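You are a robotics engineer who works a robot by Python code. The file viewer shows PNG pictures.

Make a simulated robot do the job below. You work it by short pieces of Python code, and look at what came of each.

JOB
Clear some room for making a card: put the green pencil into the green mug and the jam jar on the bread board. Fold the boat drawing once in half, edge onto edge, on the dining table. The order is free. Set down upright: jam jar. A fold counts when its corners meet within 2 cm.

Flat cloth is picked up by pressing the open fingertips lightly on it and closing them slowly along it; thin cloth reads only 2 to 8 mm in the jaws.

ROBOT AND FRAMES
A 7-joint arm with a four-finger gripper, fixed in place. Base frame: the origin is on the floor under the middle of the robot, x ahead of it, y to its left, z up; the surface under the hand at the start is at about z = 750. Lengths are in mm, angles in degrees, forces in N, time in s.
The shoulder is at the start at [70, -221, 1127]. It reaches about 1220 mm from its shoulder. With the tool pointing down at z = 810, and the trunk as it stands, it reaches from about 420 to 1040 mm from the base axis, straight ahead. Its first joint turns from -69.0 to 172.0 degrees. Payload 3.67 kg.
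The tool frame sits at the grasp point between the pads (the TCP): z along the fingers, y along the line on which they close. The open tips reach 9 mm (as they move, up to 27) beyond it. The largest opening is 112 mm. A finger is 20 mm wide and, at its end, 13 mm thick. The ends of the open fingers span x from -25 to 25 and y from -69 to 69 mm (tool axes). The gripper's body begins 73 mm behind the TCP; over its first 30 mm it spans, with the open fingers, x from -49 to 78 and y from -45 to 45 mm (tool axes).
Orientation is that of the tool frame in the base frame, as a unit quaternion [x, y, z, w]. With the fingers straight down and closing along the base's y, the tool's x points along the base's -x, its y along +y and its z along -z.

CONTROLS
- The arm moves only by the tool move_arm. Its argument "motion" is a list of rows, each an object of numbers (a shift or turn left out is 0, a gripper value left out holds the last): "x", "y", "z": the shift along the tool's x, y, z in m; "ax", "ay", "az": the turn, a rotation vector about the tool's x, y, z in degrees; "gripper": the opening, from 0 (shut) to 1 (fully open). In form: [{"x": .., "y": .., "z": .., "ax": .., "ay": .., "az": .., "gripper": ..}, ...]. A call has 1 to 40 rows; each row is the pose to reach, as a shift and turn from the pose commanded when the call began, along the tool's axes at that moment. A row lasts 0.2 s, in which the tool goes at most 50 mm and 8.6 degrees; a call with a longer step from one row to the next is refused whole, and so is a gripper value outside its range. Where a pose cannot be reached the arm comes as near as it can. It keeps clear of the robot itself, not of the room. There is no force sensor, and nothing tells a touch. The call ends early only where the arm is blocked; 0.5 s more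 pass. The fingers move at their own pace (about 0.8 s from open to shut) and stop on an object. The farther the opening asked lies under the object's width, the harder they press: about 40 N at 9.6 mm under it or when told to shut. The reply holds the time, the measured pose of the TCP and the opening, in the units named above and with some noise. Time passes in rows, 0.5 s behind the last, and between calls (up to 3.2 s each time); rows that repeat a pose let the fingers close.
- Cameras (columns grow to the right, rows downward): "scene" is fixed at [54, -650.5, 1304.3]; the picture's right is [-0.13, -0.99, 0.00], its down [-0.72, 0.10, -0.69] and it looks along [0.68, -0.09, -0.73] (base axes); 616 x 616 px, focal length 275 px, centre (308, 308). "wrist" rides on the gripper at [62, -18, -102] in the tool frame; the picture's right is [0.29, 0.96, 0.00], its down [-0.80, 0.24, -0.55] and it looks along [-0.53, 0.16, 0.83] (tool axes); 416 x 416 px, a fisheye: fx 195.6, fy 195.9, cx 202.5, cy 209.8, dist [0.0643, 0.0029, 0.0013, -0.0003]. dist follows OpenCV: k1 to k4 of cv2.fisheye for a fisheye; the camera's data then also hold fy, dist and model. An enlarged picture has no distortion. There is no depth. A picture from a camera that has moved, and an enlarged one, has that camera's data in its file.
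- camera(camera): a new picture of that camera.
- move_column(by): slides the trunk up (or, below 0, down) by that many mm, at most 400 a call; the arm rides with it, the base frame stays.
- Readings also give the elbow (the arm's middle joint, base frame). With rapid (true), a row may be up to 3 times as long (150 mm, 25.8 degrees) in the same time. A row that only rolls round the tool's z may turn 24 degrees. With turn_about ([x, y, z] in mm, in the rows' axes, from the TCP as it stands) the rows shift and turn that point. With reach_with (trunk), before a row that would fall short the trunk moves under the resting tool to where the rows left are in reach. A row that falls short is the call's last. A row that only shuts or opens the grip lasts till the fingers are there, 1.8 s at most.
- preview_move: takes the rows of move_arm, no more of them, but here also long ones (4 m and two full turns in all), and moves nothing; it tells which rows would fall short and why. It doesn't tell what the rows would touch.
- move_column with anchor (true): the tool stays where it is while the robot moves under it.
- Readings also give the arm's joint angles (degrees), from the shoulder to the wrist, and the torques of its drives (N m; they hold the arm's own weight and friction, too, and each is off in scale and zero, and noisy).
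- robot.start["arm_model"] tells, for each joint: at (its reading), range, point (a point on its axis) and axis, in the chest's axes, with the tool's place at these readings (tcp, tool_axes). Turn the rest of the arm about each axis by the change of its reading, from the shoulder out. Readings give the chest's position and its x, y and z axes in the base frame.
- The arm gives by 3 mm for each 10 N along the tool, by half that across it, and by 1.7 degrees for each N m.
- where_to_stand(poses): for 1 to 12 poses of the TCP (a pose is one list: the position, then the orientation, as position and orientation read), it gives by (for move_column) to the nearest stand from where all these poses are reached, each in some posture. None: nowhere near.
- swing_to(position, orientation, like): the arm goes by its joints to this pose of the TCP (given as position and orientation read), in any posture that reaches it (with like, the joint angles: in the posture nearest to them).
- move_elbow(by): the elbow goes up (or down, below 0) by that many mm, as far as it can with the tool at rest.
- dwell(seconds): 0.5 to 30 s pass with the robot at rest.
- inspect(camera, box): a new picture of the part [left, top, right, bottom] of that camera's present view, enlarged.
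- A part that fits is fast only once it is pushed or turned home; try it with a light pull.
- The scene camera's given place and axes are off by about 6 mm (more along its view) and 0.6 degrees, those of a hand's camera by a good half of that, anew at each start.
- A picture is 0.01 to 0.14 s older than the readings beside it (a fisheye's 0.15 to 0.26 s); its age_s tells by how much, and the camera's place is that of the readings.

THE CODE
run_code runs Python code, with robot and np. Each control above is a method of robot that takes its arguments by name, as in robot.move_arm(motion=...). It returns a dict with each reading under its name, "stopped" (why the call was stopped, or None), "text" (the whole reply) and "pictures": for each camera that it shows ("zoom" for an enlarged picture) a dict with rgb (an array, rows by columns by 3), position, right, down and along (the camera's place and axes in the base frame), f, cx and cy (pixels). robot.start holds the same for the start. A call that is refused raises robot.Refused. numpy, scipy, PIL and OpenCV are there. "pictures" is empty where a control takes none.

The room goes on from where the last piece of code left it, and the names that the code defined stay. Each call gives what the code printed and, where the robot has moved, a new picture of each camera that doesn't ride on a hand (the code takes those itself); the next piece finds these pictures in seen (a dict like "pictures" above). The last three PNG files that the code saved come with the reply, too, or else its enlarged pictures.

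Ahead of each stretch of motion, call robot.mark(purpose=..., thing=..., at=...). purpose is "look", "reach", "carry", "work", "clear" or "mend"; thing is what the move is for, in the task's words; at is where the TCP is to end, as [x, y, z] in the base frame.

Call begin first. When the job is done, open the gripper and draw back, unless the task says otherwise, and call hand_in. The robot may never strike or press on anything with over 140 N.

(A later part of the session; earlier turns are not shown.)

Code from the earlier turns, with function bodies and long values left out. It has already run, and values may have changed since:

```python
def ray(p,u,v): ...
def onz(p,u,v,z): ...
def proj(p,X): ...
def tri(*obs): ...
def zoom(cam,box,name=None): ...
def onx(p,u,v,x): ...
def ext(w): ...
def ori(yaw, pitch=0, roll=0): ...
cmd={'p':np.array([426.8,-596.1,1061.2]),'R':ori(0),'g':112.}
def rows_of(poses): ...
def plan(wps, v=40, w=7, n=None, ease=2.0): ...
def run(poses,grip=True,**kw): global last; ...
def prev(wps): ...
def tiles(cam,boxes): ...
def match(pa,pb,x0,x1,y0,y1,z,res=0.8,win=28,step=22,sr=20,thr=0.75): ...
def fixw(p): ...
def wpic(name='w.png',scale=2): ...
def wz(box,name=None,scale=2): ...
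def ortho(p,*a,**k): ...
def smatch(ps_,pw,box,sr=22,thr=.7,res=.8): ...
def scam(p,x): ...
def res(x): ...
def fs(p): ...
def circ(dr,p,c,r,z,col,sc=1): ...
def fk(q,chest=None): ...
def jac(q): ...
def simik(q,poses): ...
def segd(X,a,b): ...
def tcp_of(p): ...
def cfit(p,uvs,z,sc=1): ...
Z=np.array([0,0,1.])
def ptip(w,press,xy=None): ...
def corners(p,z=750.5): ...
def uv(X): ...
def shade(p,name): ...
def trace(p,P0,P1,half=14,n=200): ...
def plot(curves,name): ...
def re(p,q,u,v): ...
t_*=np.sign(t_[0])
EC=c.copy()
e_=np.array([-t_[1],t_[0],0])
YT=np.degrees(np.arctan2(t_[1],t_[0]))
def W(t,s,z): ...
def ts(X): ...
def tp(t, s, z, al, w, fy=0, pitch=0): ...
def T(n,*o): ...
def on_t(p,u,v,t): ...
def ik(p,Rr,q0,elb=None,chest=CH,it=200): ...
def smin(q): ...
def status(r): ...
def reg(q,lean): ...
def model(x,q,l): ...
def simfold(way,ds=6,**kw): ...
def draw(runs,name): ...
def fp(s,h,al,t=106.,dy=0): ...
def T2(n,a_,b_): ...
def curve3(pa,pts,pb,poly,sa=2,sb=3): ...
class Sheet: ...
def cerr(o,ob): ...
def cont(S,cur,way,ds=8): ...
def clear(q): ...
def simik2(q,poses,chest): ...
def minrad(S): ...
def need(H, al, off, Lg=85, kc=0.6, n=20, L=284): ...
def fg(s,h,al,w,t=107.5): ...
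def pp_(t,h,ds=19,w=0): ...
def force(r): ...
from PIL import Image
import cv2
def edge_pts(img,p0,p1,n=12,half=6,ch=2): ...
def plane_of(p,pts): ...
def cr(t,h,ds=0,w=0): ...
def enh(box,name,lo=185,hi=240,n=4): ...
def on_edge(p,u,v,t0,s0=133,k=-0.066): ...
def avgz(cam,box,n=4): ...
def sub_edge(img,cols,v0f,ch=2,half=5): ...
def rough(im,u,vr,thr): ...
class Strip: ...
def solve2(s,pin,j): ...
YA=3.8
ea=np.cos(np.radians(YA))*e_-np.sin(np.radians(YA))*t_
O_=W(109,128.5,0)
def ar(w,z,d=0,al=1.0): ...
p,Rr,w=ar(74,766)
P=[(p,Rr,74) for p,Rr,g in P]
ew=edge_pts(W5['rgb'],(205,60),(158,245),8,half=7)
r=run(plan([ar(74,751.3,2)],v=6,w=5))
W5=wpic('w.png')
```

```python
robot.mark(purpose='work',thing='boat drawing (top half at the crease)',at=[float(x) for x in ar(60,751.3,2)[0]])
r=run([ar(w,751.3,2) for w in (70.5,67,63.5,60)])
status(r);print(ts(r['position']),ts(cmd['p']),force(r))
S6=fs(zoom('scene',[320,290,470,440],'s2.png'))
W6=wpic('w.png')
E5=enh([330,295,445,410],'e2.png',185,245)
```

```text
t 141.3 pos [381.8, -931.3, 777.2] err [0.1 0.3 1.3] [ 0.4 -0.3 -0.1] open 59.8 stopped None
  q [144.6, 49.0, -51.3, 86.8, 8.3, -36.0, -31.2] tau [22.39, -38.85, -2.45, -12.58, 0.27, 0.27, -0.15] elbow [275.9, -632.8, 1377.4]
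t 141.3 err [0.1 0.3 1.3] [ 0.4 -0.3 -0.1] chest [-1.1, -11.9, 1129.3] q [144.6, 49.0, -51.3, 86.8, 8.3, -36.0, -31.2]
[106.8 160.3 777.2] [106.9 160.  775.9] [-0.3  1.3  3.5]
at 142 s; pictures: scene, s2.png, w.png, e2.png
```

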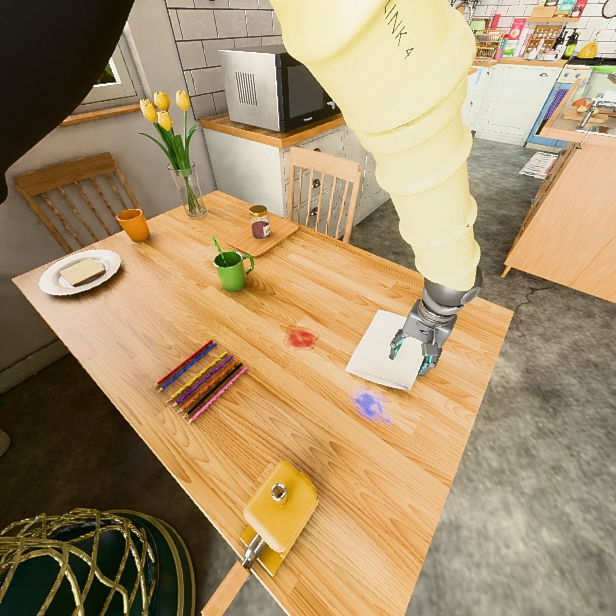

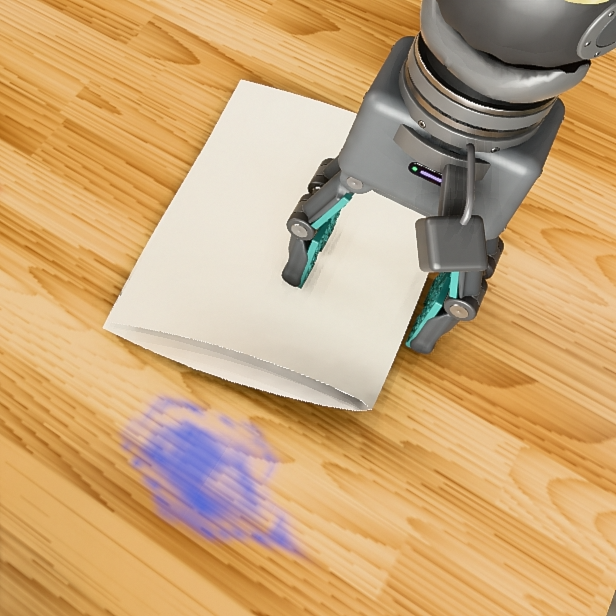

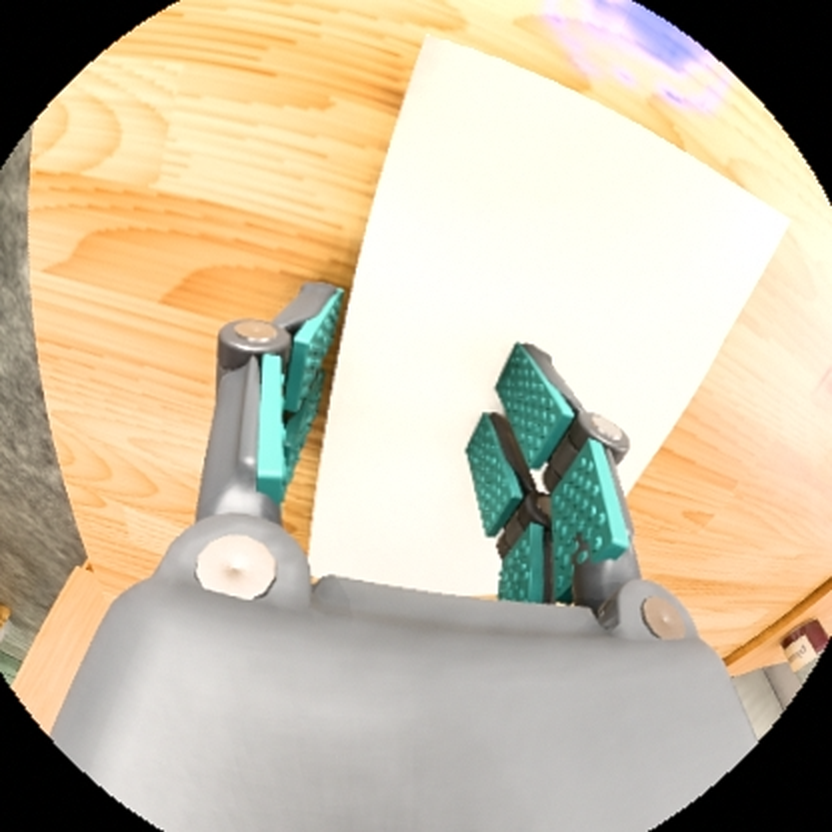

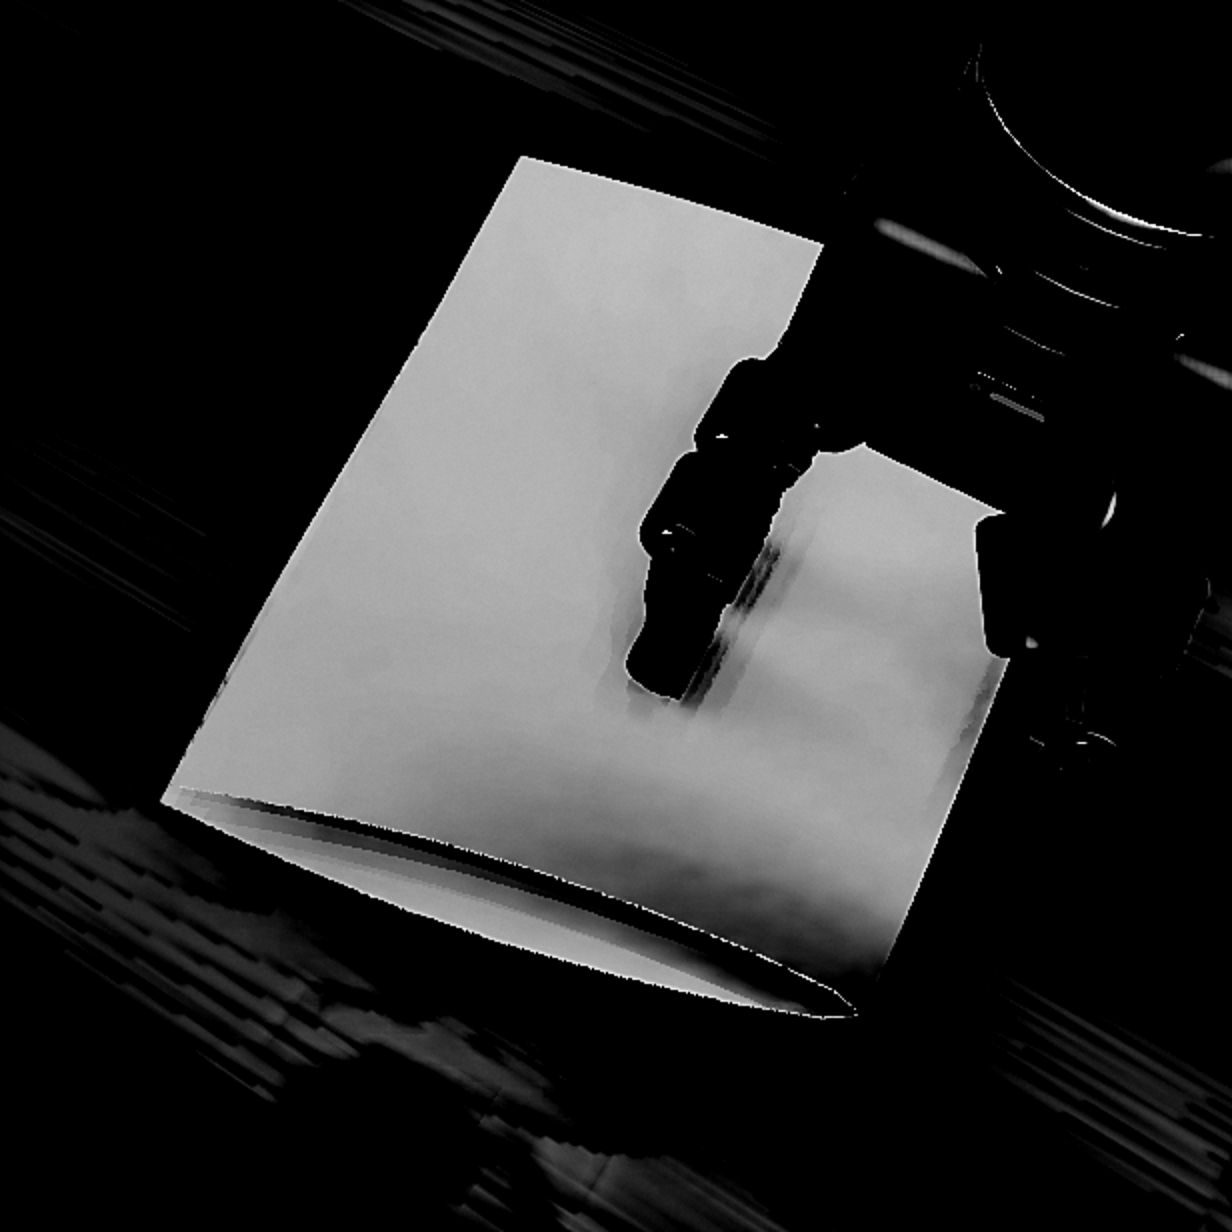

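```python
Wa=avgz('wrist',[140,0,400,260],2)
Image.fromarray(Wa['rgb'].astype(np.uint8)).resize((832,832),Image.LANCZOS).save('we.png')
Wb=wz([110,100,300,290],'wb.png',2)
Sb=fs(zoom('scene',[385,330,445,390],'sb.png'))
T('crease near',(W6,427/2,35/2),(S6,372,410))
T('top near',(W6,789/2,218/2),(S6,113,323))
```

```text
crease near [ 15.2 128.7 784.1] [0.6, 0.6]
top near [ -9.  260.5 762.7] [0.8, 0.8]
at 142 s; pictures: we.png, wb.png, sb.png
```

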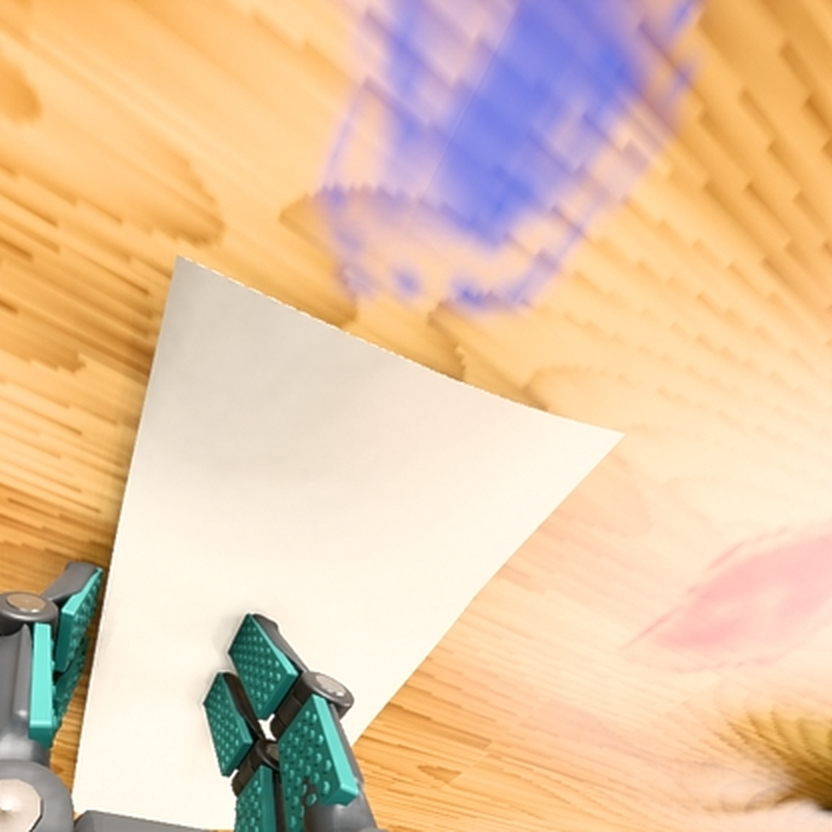

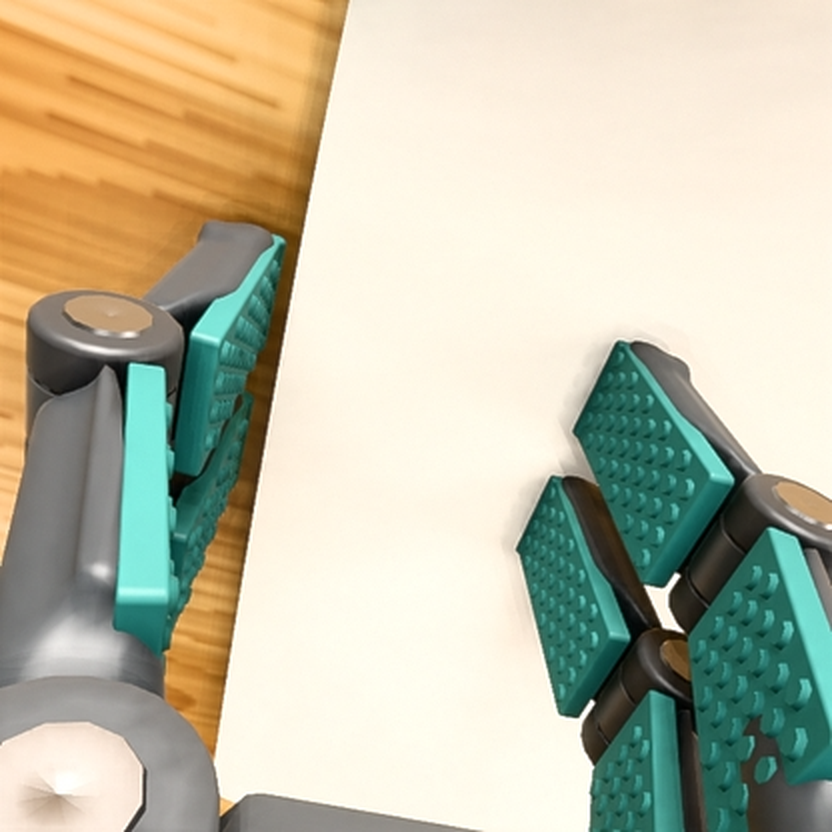

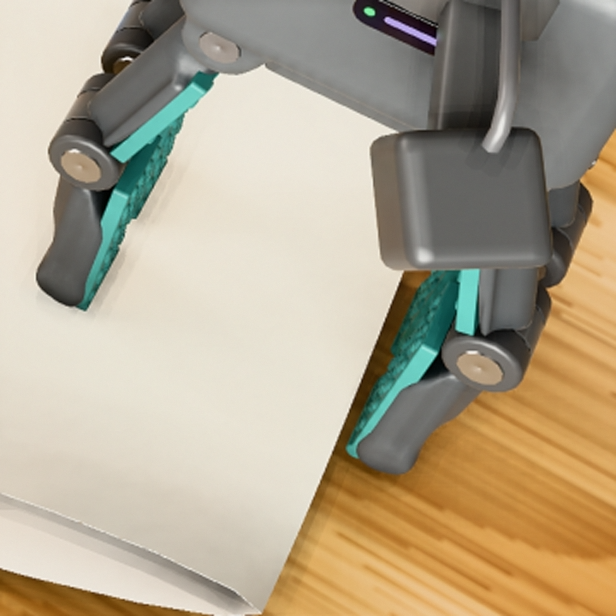

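```python
robot.mark(purpose='work',thing='boat drawing (top half at the crease)',at=[float(x) for x in ar(49,751.3,2)[0]])
r=run([ar(w,751.3,2) for w in (56.4,52.7,49)])
status(r);print(ts(r['position']),ts(cmd['p']),force(r))
S7=fs(zoom('scene',[320,290,470,440],'s2.png'))
W7=wpic('w.png')
E6=enh([330,295,445,410],'e2.png',175,245)
```

```text
t 142.6 pos [378.5, -934.4, 780.2] err [0.5 1.4 3.1] [ 0.4 -0.3 -0.1] open 50.4 stopped None
  q [144.5, 49.6, -51.5, 85.8, 8.1, -36.8, -31.5] tau [21.01, -38.75, -2.62, -12.33, 0.08, 0.28, -0.13] elbow [271.7, -637.5, 1373.4]
t 142.6 err [0.5 1.4 3.1] [ 0.4 -0.3 -0.1] chest [0.5, -5.5, 1128.9] q [144.5, 49.6, -51.5, 85.8, 8.1, -36.8, -31.5]
[106.7 155.8 780.2] [107.3 154.5 777.1] [0.2 1.3 4.3]
at 143 s; pictures: scene, s2.png, w.png, e2.png
```

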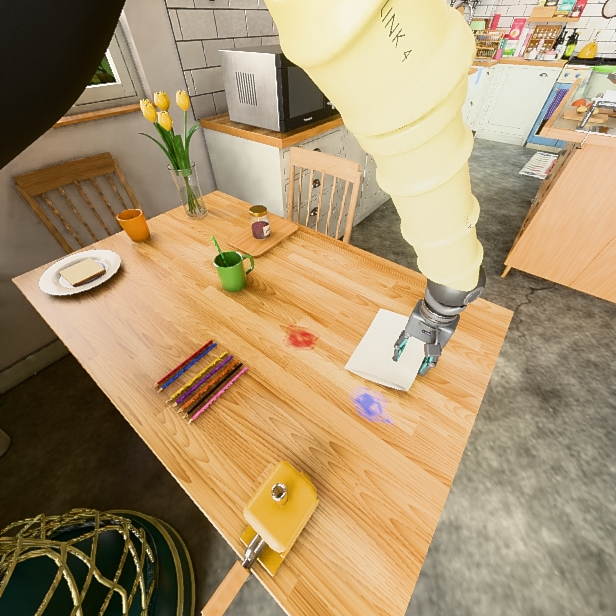

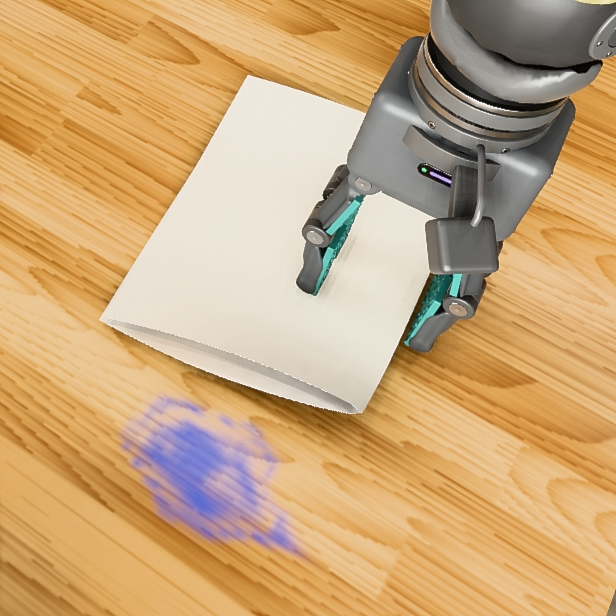

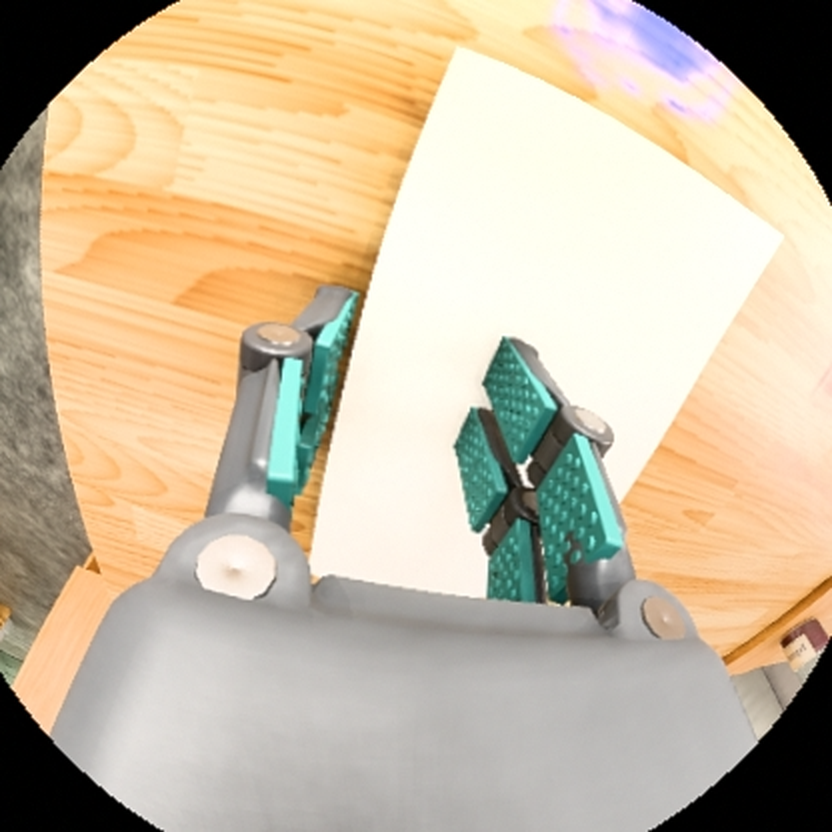

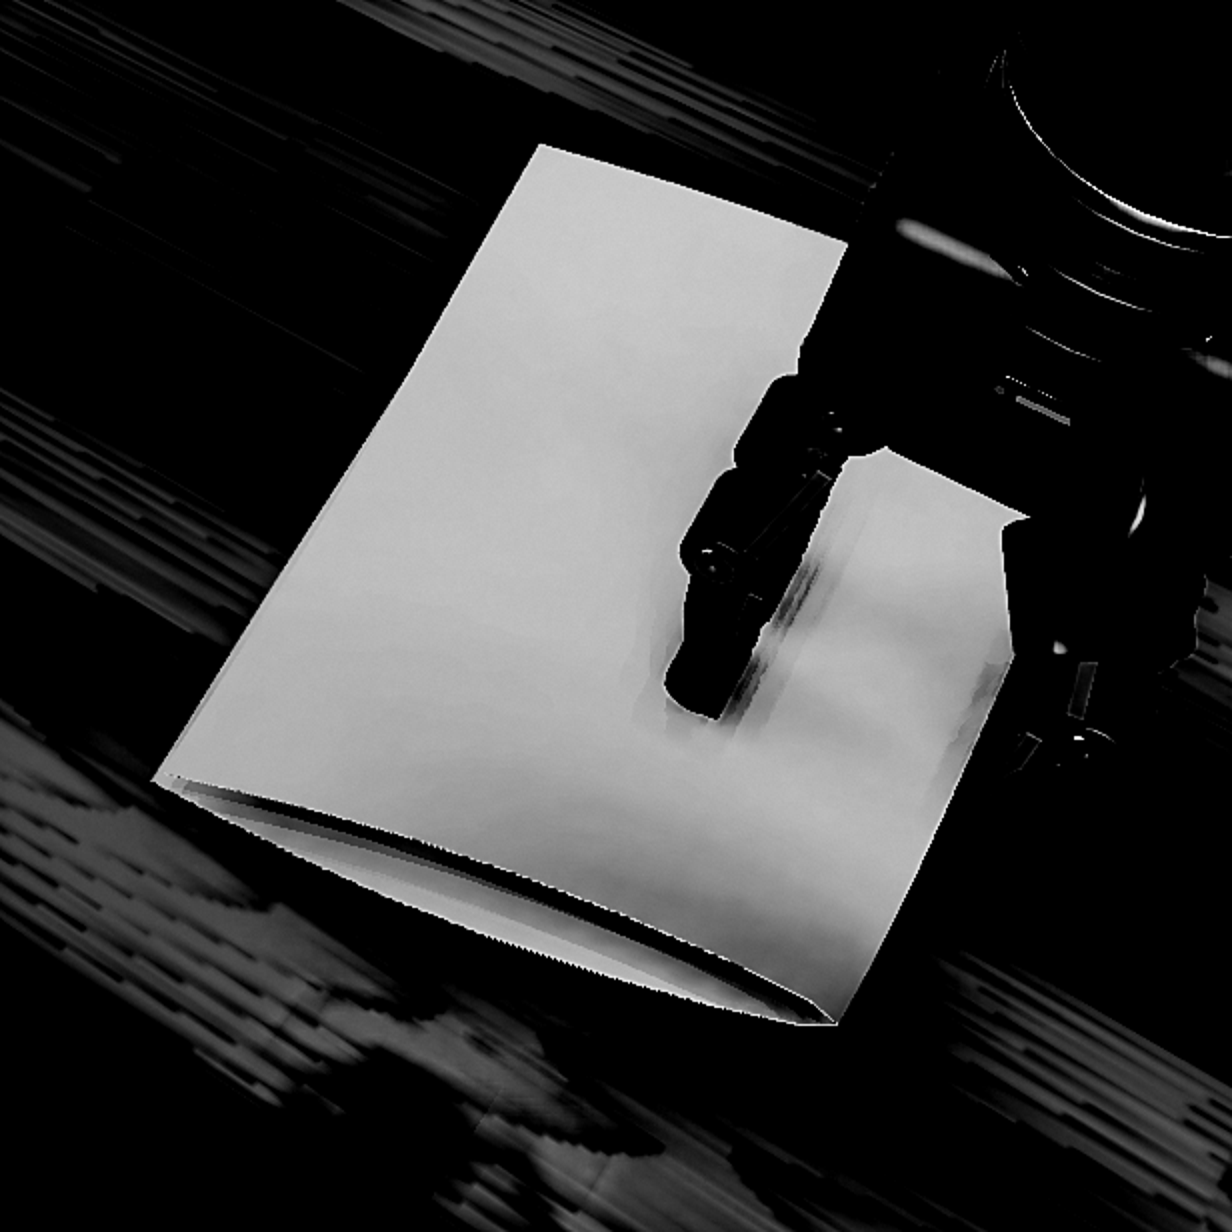

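```python
robot.mark(purpose='work',thing='boat drawing (top half at the crease)',at=[float(x) for x in ar(34,747.3,1)[0]])
r=run([ar(49,749,1.5),ar(49,747.3,1)]+[ar(w,747.3,1) for w in (44,39,34)])
status(r);print(ts(r['position']),ts(cmd['p']),force(r))
S8=fs(zoom('scene',[320,290,470,440],'s2.png'))
W8=wpic('w.png')
E7=enh([330,295,445,410],'e2.png',175,245,n=2)
```

```text
t 144.3 pos [374.3, -940.9, 779.6] err [1.9 1.3 5.6] [ 0.8 -1.5  0.5] open 39.2 stopped None
  q [145.7, 51.7, -51.7, 83.9, 8.0, -37.8, -33.1] tau [16.7, -34.26, -4.47, -9.88, -0.43, 0.88, -0.04] elbow [257.5, -647.0, 1358.3]
t 144.3 err [1.9 1.3 5.6] [ 0.8 -1.5  0.5] chest [0.5, -0.2, 1127.2] q [145.7, 51.7, -51.7, 83.9, 8.0, -37.8, -33.1]
[108.3 148.2 779.6] [107.8 146.  774. ] [ 3.1  2.7 12.4]
at 145 s; pictures: scene, s2.png, w.png, e2.png
```

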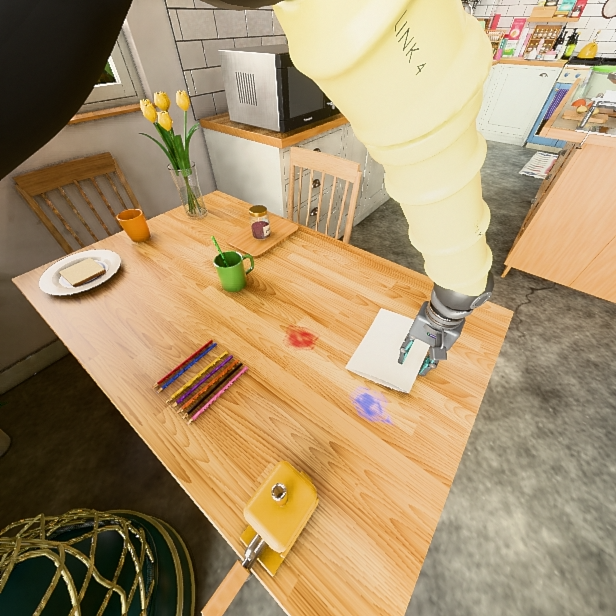

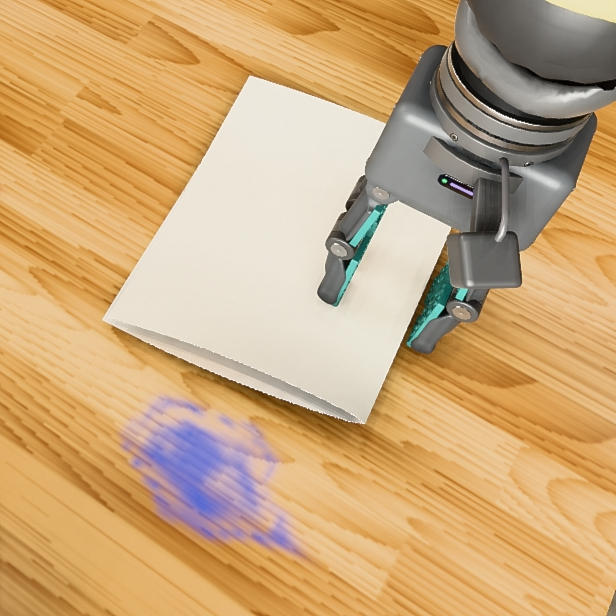

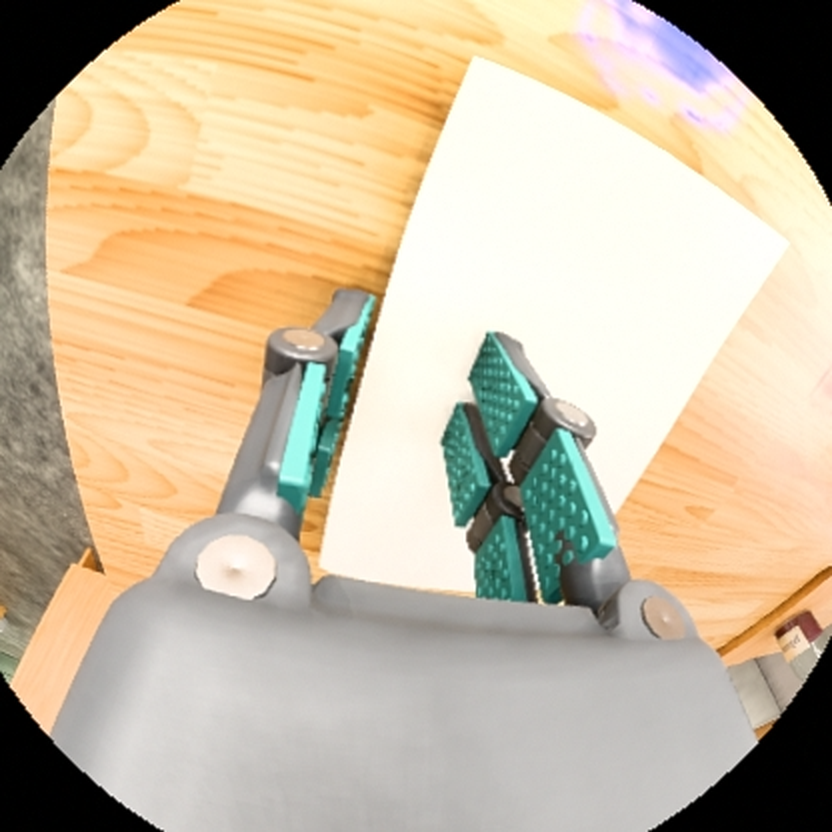

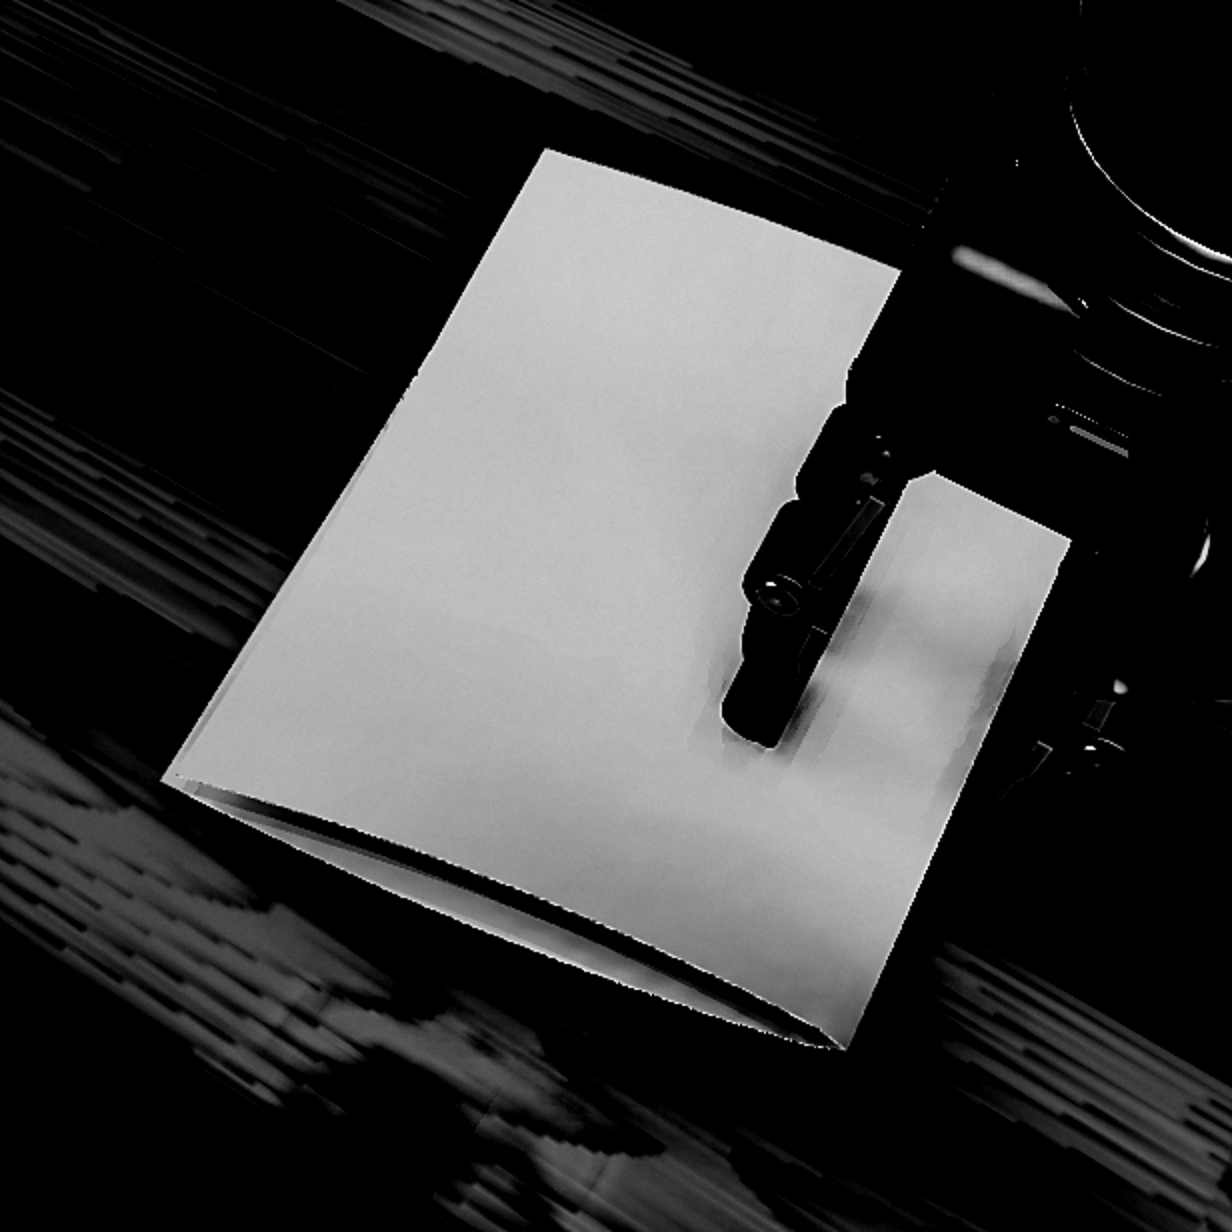

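```python
robot.mark(purpose='clear',thing='boat drawing',at=[float(x) for x in ar(36,815,25,-8)[0]])
r=run(plan([ar(36,765,-1),ar(36,815,25,-8)],v=18,w=5))
status(r);print(ts(r['position']),ts(cmd['p']),force(r))
S9=fs(zoom('scene',[320,290,470,440],'s2.png'))
W9=wpic('w.png')
E8=enh([330,295,445,410],'e2.png',195,245,n=2)
```

```text
t 147.3 pos [392.2, -914.3, 851.0] err [0.4 5.7 6.8] [-0.3  0.  -0.1] open 35.2 stopped None
  q [142.3, 37.9, -54.1, 92.1, 7.5, -34.4, -26.3] tau [27.24, -36.28, -5.89, -10.93, 0.12, 0.47, -0.09] elbow [325.7, -566.5, 1427.1]
t 147.3 err [0.4 5.7 6.8] [-0.3  0.  -0.1] chest [1.1, -6.8, 1129.3] q [142.3, 37.9, -54.1, 92.1, 7.5, -34.4, -26.3]
[102.2 179.7 851. ] [105.9 175.3 844.2] [ 2.  -3.3 -2.3]
at 148 s; pictures: scene, s2.png, w.png, e2.png
```

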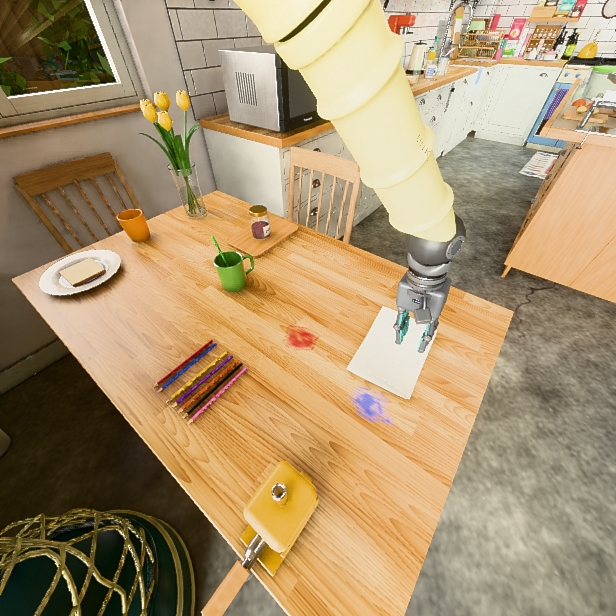

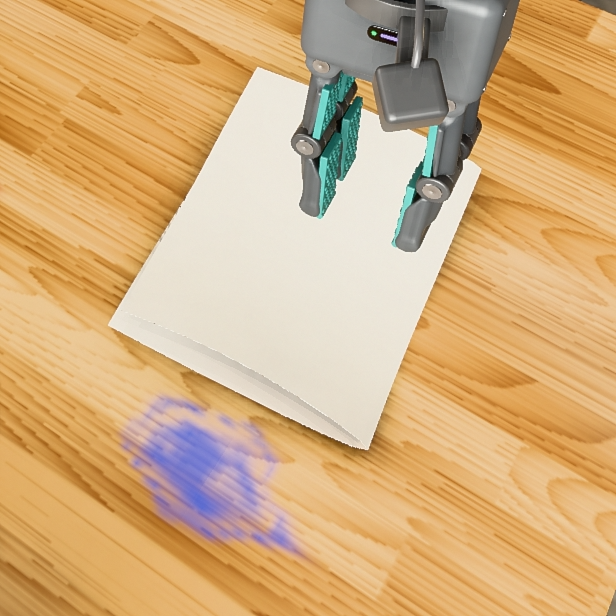

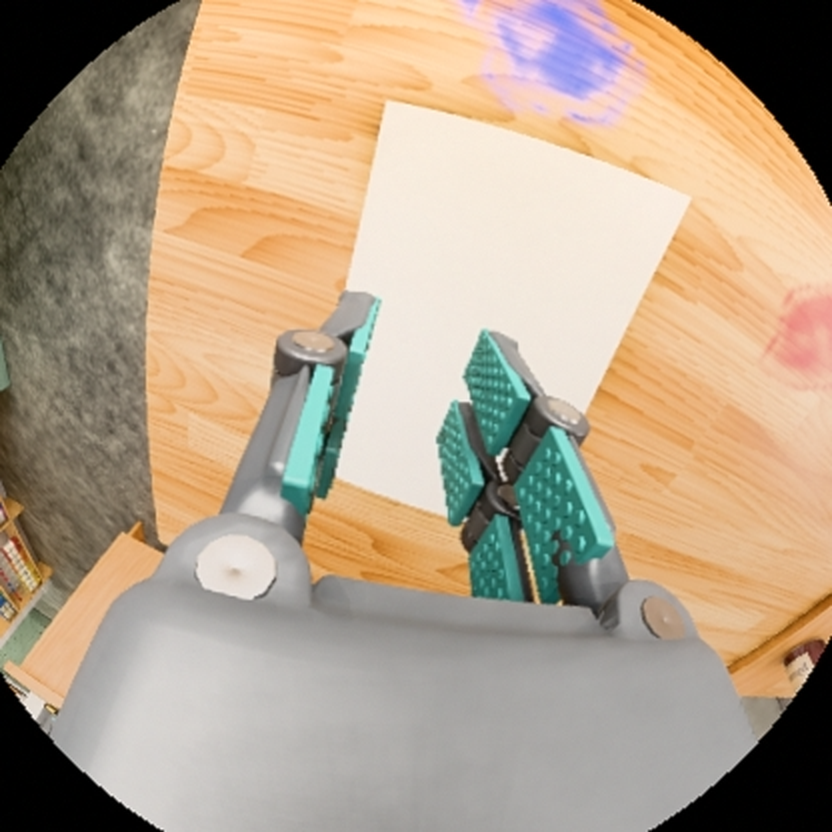

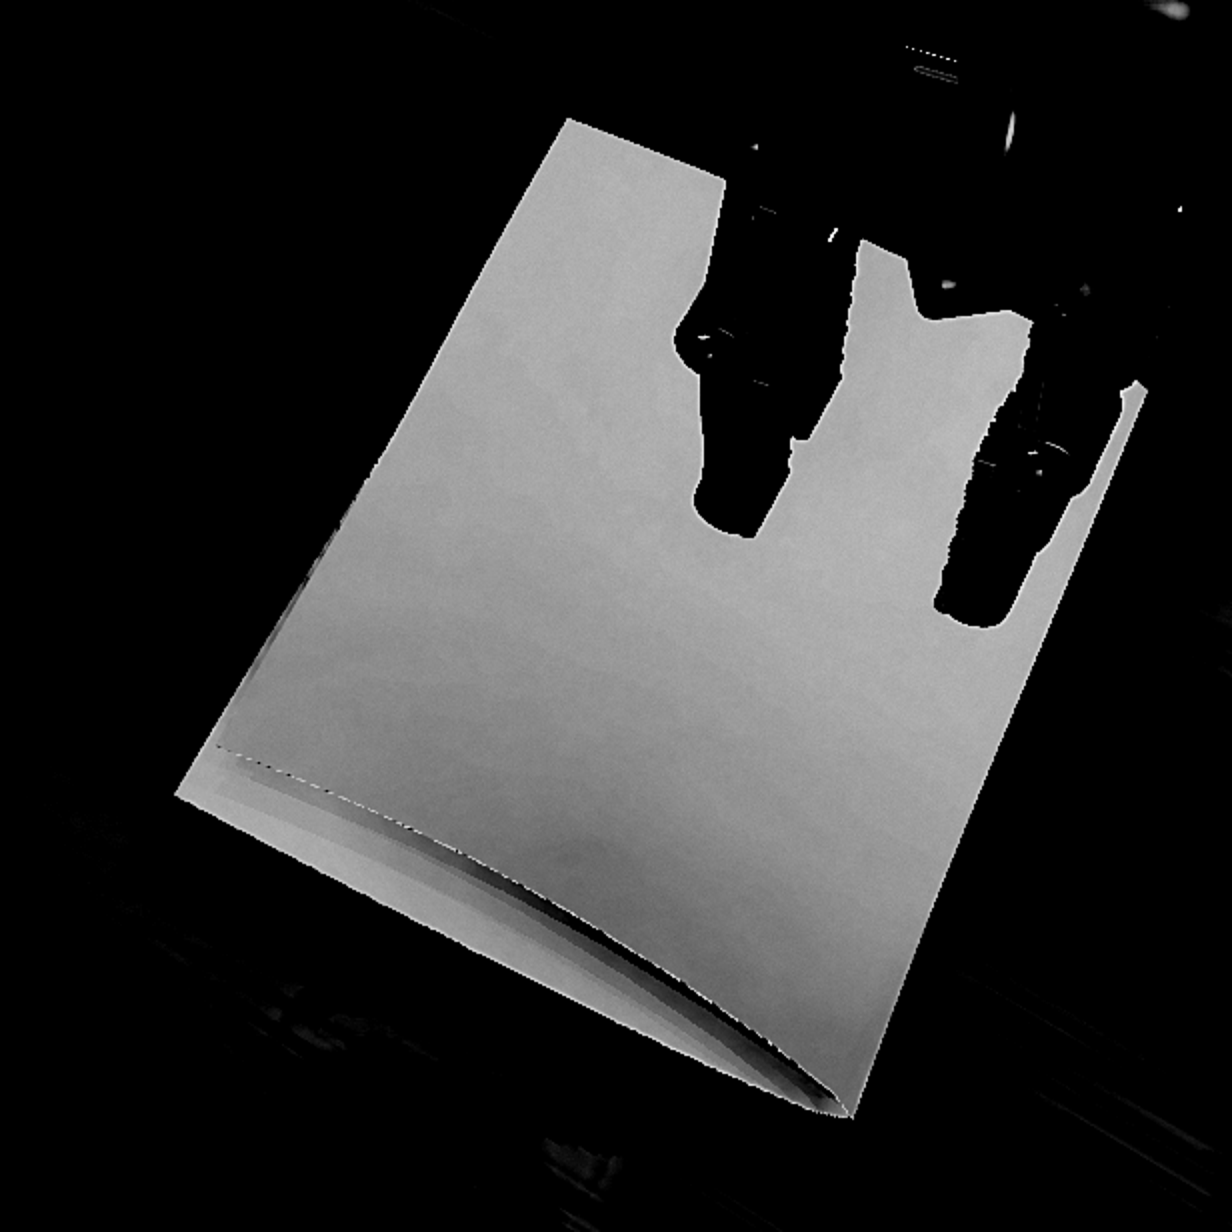

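```python
We=avgz('wrist',[170,30,400,260],2);Se=avgz('scene',[335,295,445,405],3)
Image.fromarray(We['rgb'].astype(np.uint8)).resize((1248,1248),Image.BICUBIC).save('we.png')
g=Se['rgb'].mean(2);Image.fromarray(np.clip((g-200)/45*255,0,255).astype(np.uint8)).resize((1232,1232),Image.BICUBIC).save('se.png')
print(ts(We['position']))
```

```text
[ 44.4 164.1 943.1]
at 148 s; pictures: we.png, se.png
```

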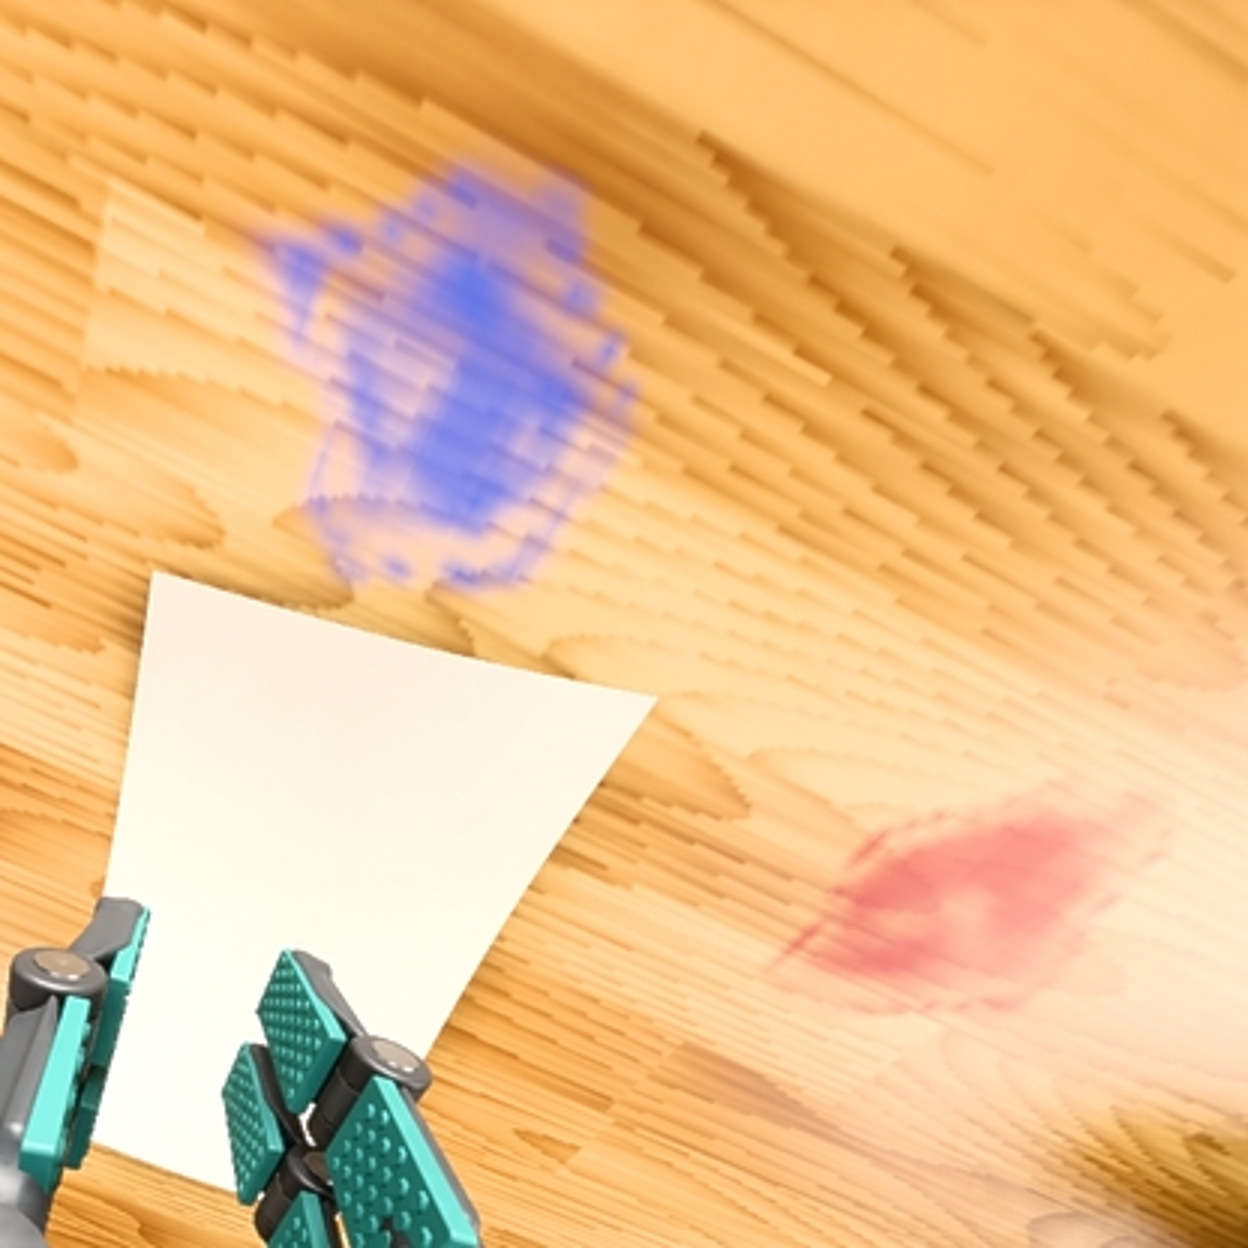

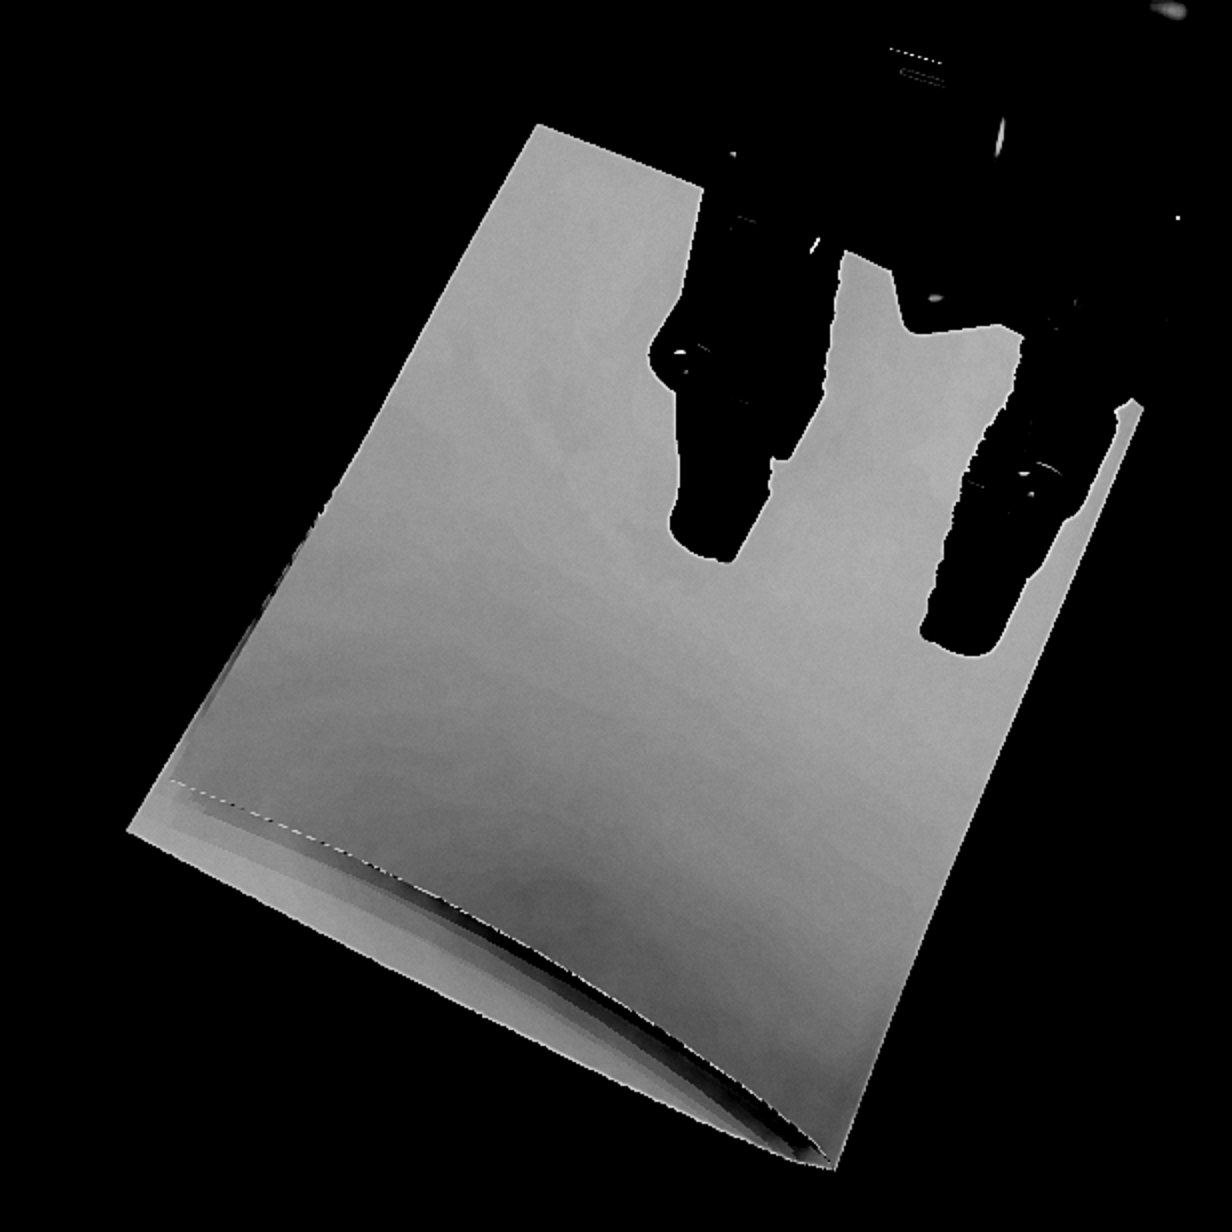

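```python
def px(u,k): return (u+.5)/k-.5
Tc=T('C',(We,px(658,3),px(697,3)),(Se,px(170,2),px(779,2)))
Tk=T('crease near',(We,px(153,3),px(571,3)),(Se,px(836,2),px(1169,2)))
Aq=ts(onz(Se,px(127,2),px(830,2),750.2));print('A',Aq,np.linalg.norm(ts(Tc)-Aq))
ew=edge_pts(We['rgb'].astype(np.uint8),(216,237),(146,346),8,half=9)
es=np.vstack([[[px(170,2),px(779,2)]],edge_pts(Se['rgb'].astype(np.uint8),(166,250),(267,65),30,half=6)])
pe=np.polyfit(es[:,1],es[:,0],3)
for u,v in ew:
    best=min(((tri((We,u,v),(Se,np.polyval(pe,y),y))) for y in np.arange(62,390,2.)),key=lambda z:z[1][0])
    print(ts(best[0]).round(1),best[1])
for z in (760,770,780,790): print('D at',z,ts(onz(Se,px(538,2),px(124,2),z)).round(1))
print('crease far',ts(onz(Se,px(1144,2),px(408,2),756)).round(1))
```

```text
C [ -4.  255.5 771.8] [3.3, 3.3]
crease near [ 12.4 119.1 756.4] [1.8, 1.8]
A [ -5.1 264.5 750.2] 23.379434494335268
[ -1.6 256.7 769.1] [2.9, 2.9]
[  6.4 261.3 757.2] [1.1, 1.1]
[ 17.2 265.2 747.6] [0.0, 0.0]
[ 31.3 267.2 744.9] [0.0, 0.0]
[ 47.4 269.3 743.3] [0.1, 0.1]
[ 65.5 271.8 741.3] [0.1, 0.1]
[ 85.8 274.7 740.6] [0.0, 0.0]
[108.6 277.7 740.8] [0.1, 0.1]
D at 760 [215.9 288.4 760. ]
D at 770 [206.1 285.5 770. ]
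D at 780 [196.3 282.6 780. ]
D at 790 [186.5 279.7 790. ]
crease far [223.8 140.5 756. ]
at 148 s; pictures: none, as the robot has not moved
```

```python
We=avgz('wrist',[170,30,400,260],2);Se=avgz('scene',[335,295,445,405],2)
print(ts(We['position']),We['age_s'])
Image.fromarray(We['rgb'].astype(np.uint8)).resize((1248,1248),Image.BICUBIC).save('we.png')
def ortho(p,z=749.5,t0_=-150,t1=250,s0=60,s1=460,k=2):
    tt,ss=np.meshgrid(np.arange(t0_,t1,1/k),np.arange(s0,s1,1/k),indexing='ij')
    X=EC[None,None]+tt[...,None]*t_+ss[...,None]*e_+z*Z-np.array(p['position'])
    c=[X@np.array(p[n]) for n in ('right','down','along')]
    if 'fish' in str(p.get('model')):
        r=np.hypot(c[0],c[1]);th=np.arctan2(r,c[2]);kk=p['dist'];td=th*(1+kk[0]*th**2+kk[1]*th**4+kk[2]*th**6+kk[3]*th**8)
        u=p['cx']+p['f']*td*c[0]/r;v=p['cy']+p['fy']*td*c[1]/r
    else: u=p['cx']+p['f']*c[0]/c[2];v=p['cy']+p.get('fy',p['f'])*c[1]/c[2]
    return cv2.remap(p['rgb'].astype(np.uint8),u.astype(np.float32),v.astype(np.float32),cv2.INTER_LINEAR)
Sw=avgz('scene',[270,270,470,470],2)
a=ortho(We);b=ortho(Sw)
Image.fromarray(np.hstack([a,b])).save('or.png')
def shift(a,b,box):
    y0,y1,x0,x1=box;f=lambda im:(lambda g:g-cv2.GaussianBlur(g,(0,0),8))(cv2.GaussianBlur(im[...,1].astype(np.float32),(0,0),1.5))
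    A=f(a)[y0:y1,x0:x1];B=f(b)[y0-24:y1+24,x0-24:x1+24];m=cv2.matchTemplate(B,A,cv2.TM_CCOEFF_NORMED);j=np.unravel_index(m.argmax(),m.shape)
    return (j[0]-24)/2,(j[1]-24)/2,round(float(m.max()),2)
for box in ((120,280,140,340),(200,380,460,600),(400,560,480,620),(200,380,590,770)): print(box,shift(a,b,box))
```

```text
[ 44.4 164.1 943.1] 0.179
(120, 280, 140, 340) (np.float64(-6.5), np.float64(6.5), 0.54)
(200, 380, 460, 600) (np.float64(-4.0), np.float64(11.5), 0.86)
(400, 560, 480, 620) (np.float64(-0.5), np.float64(12.0), 0.73)
(200, 380, 590, 770) (np.float64(-4.0), np.float64(12.0), 0.34)
at 148 s; pictures: we.png, or.png
```

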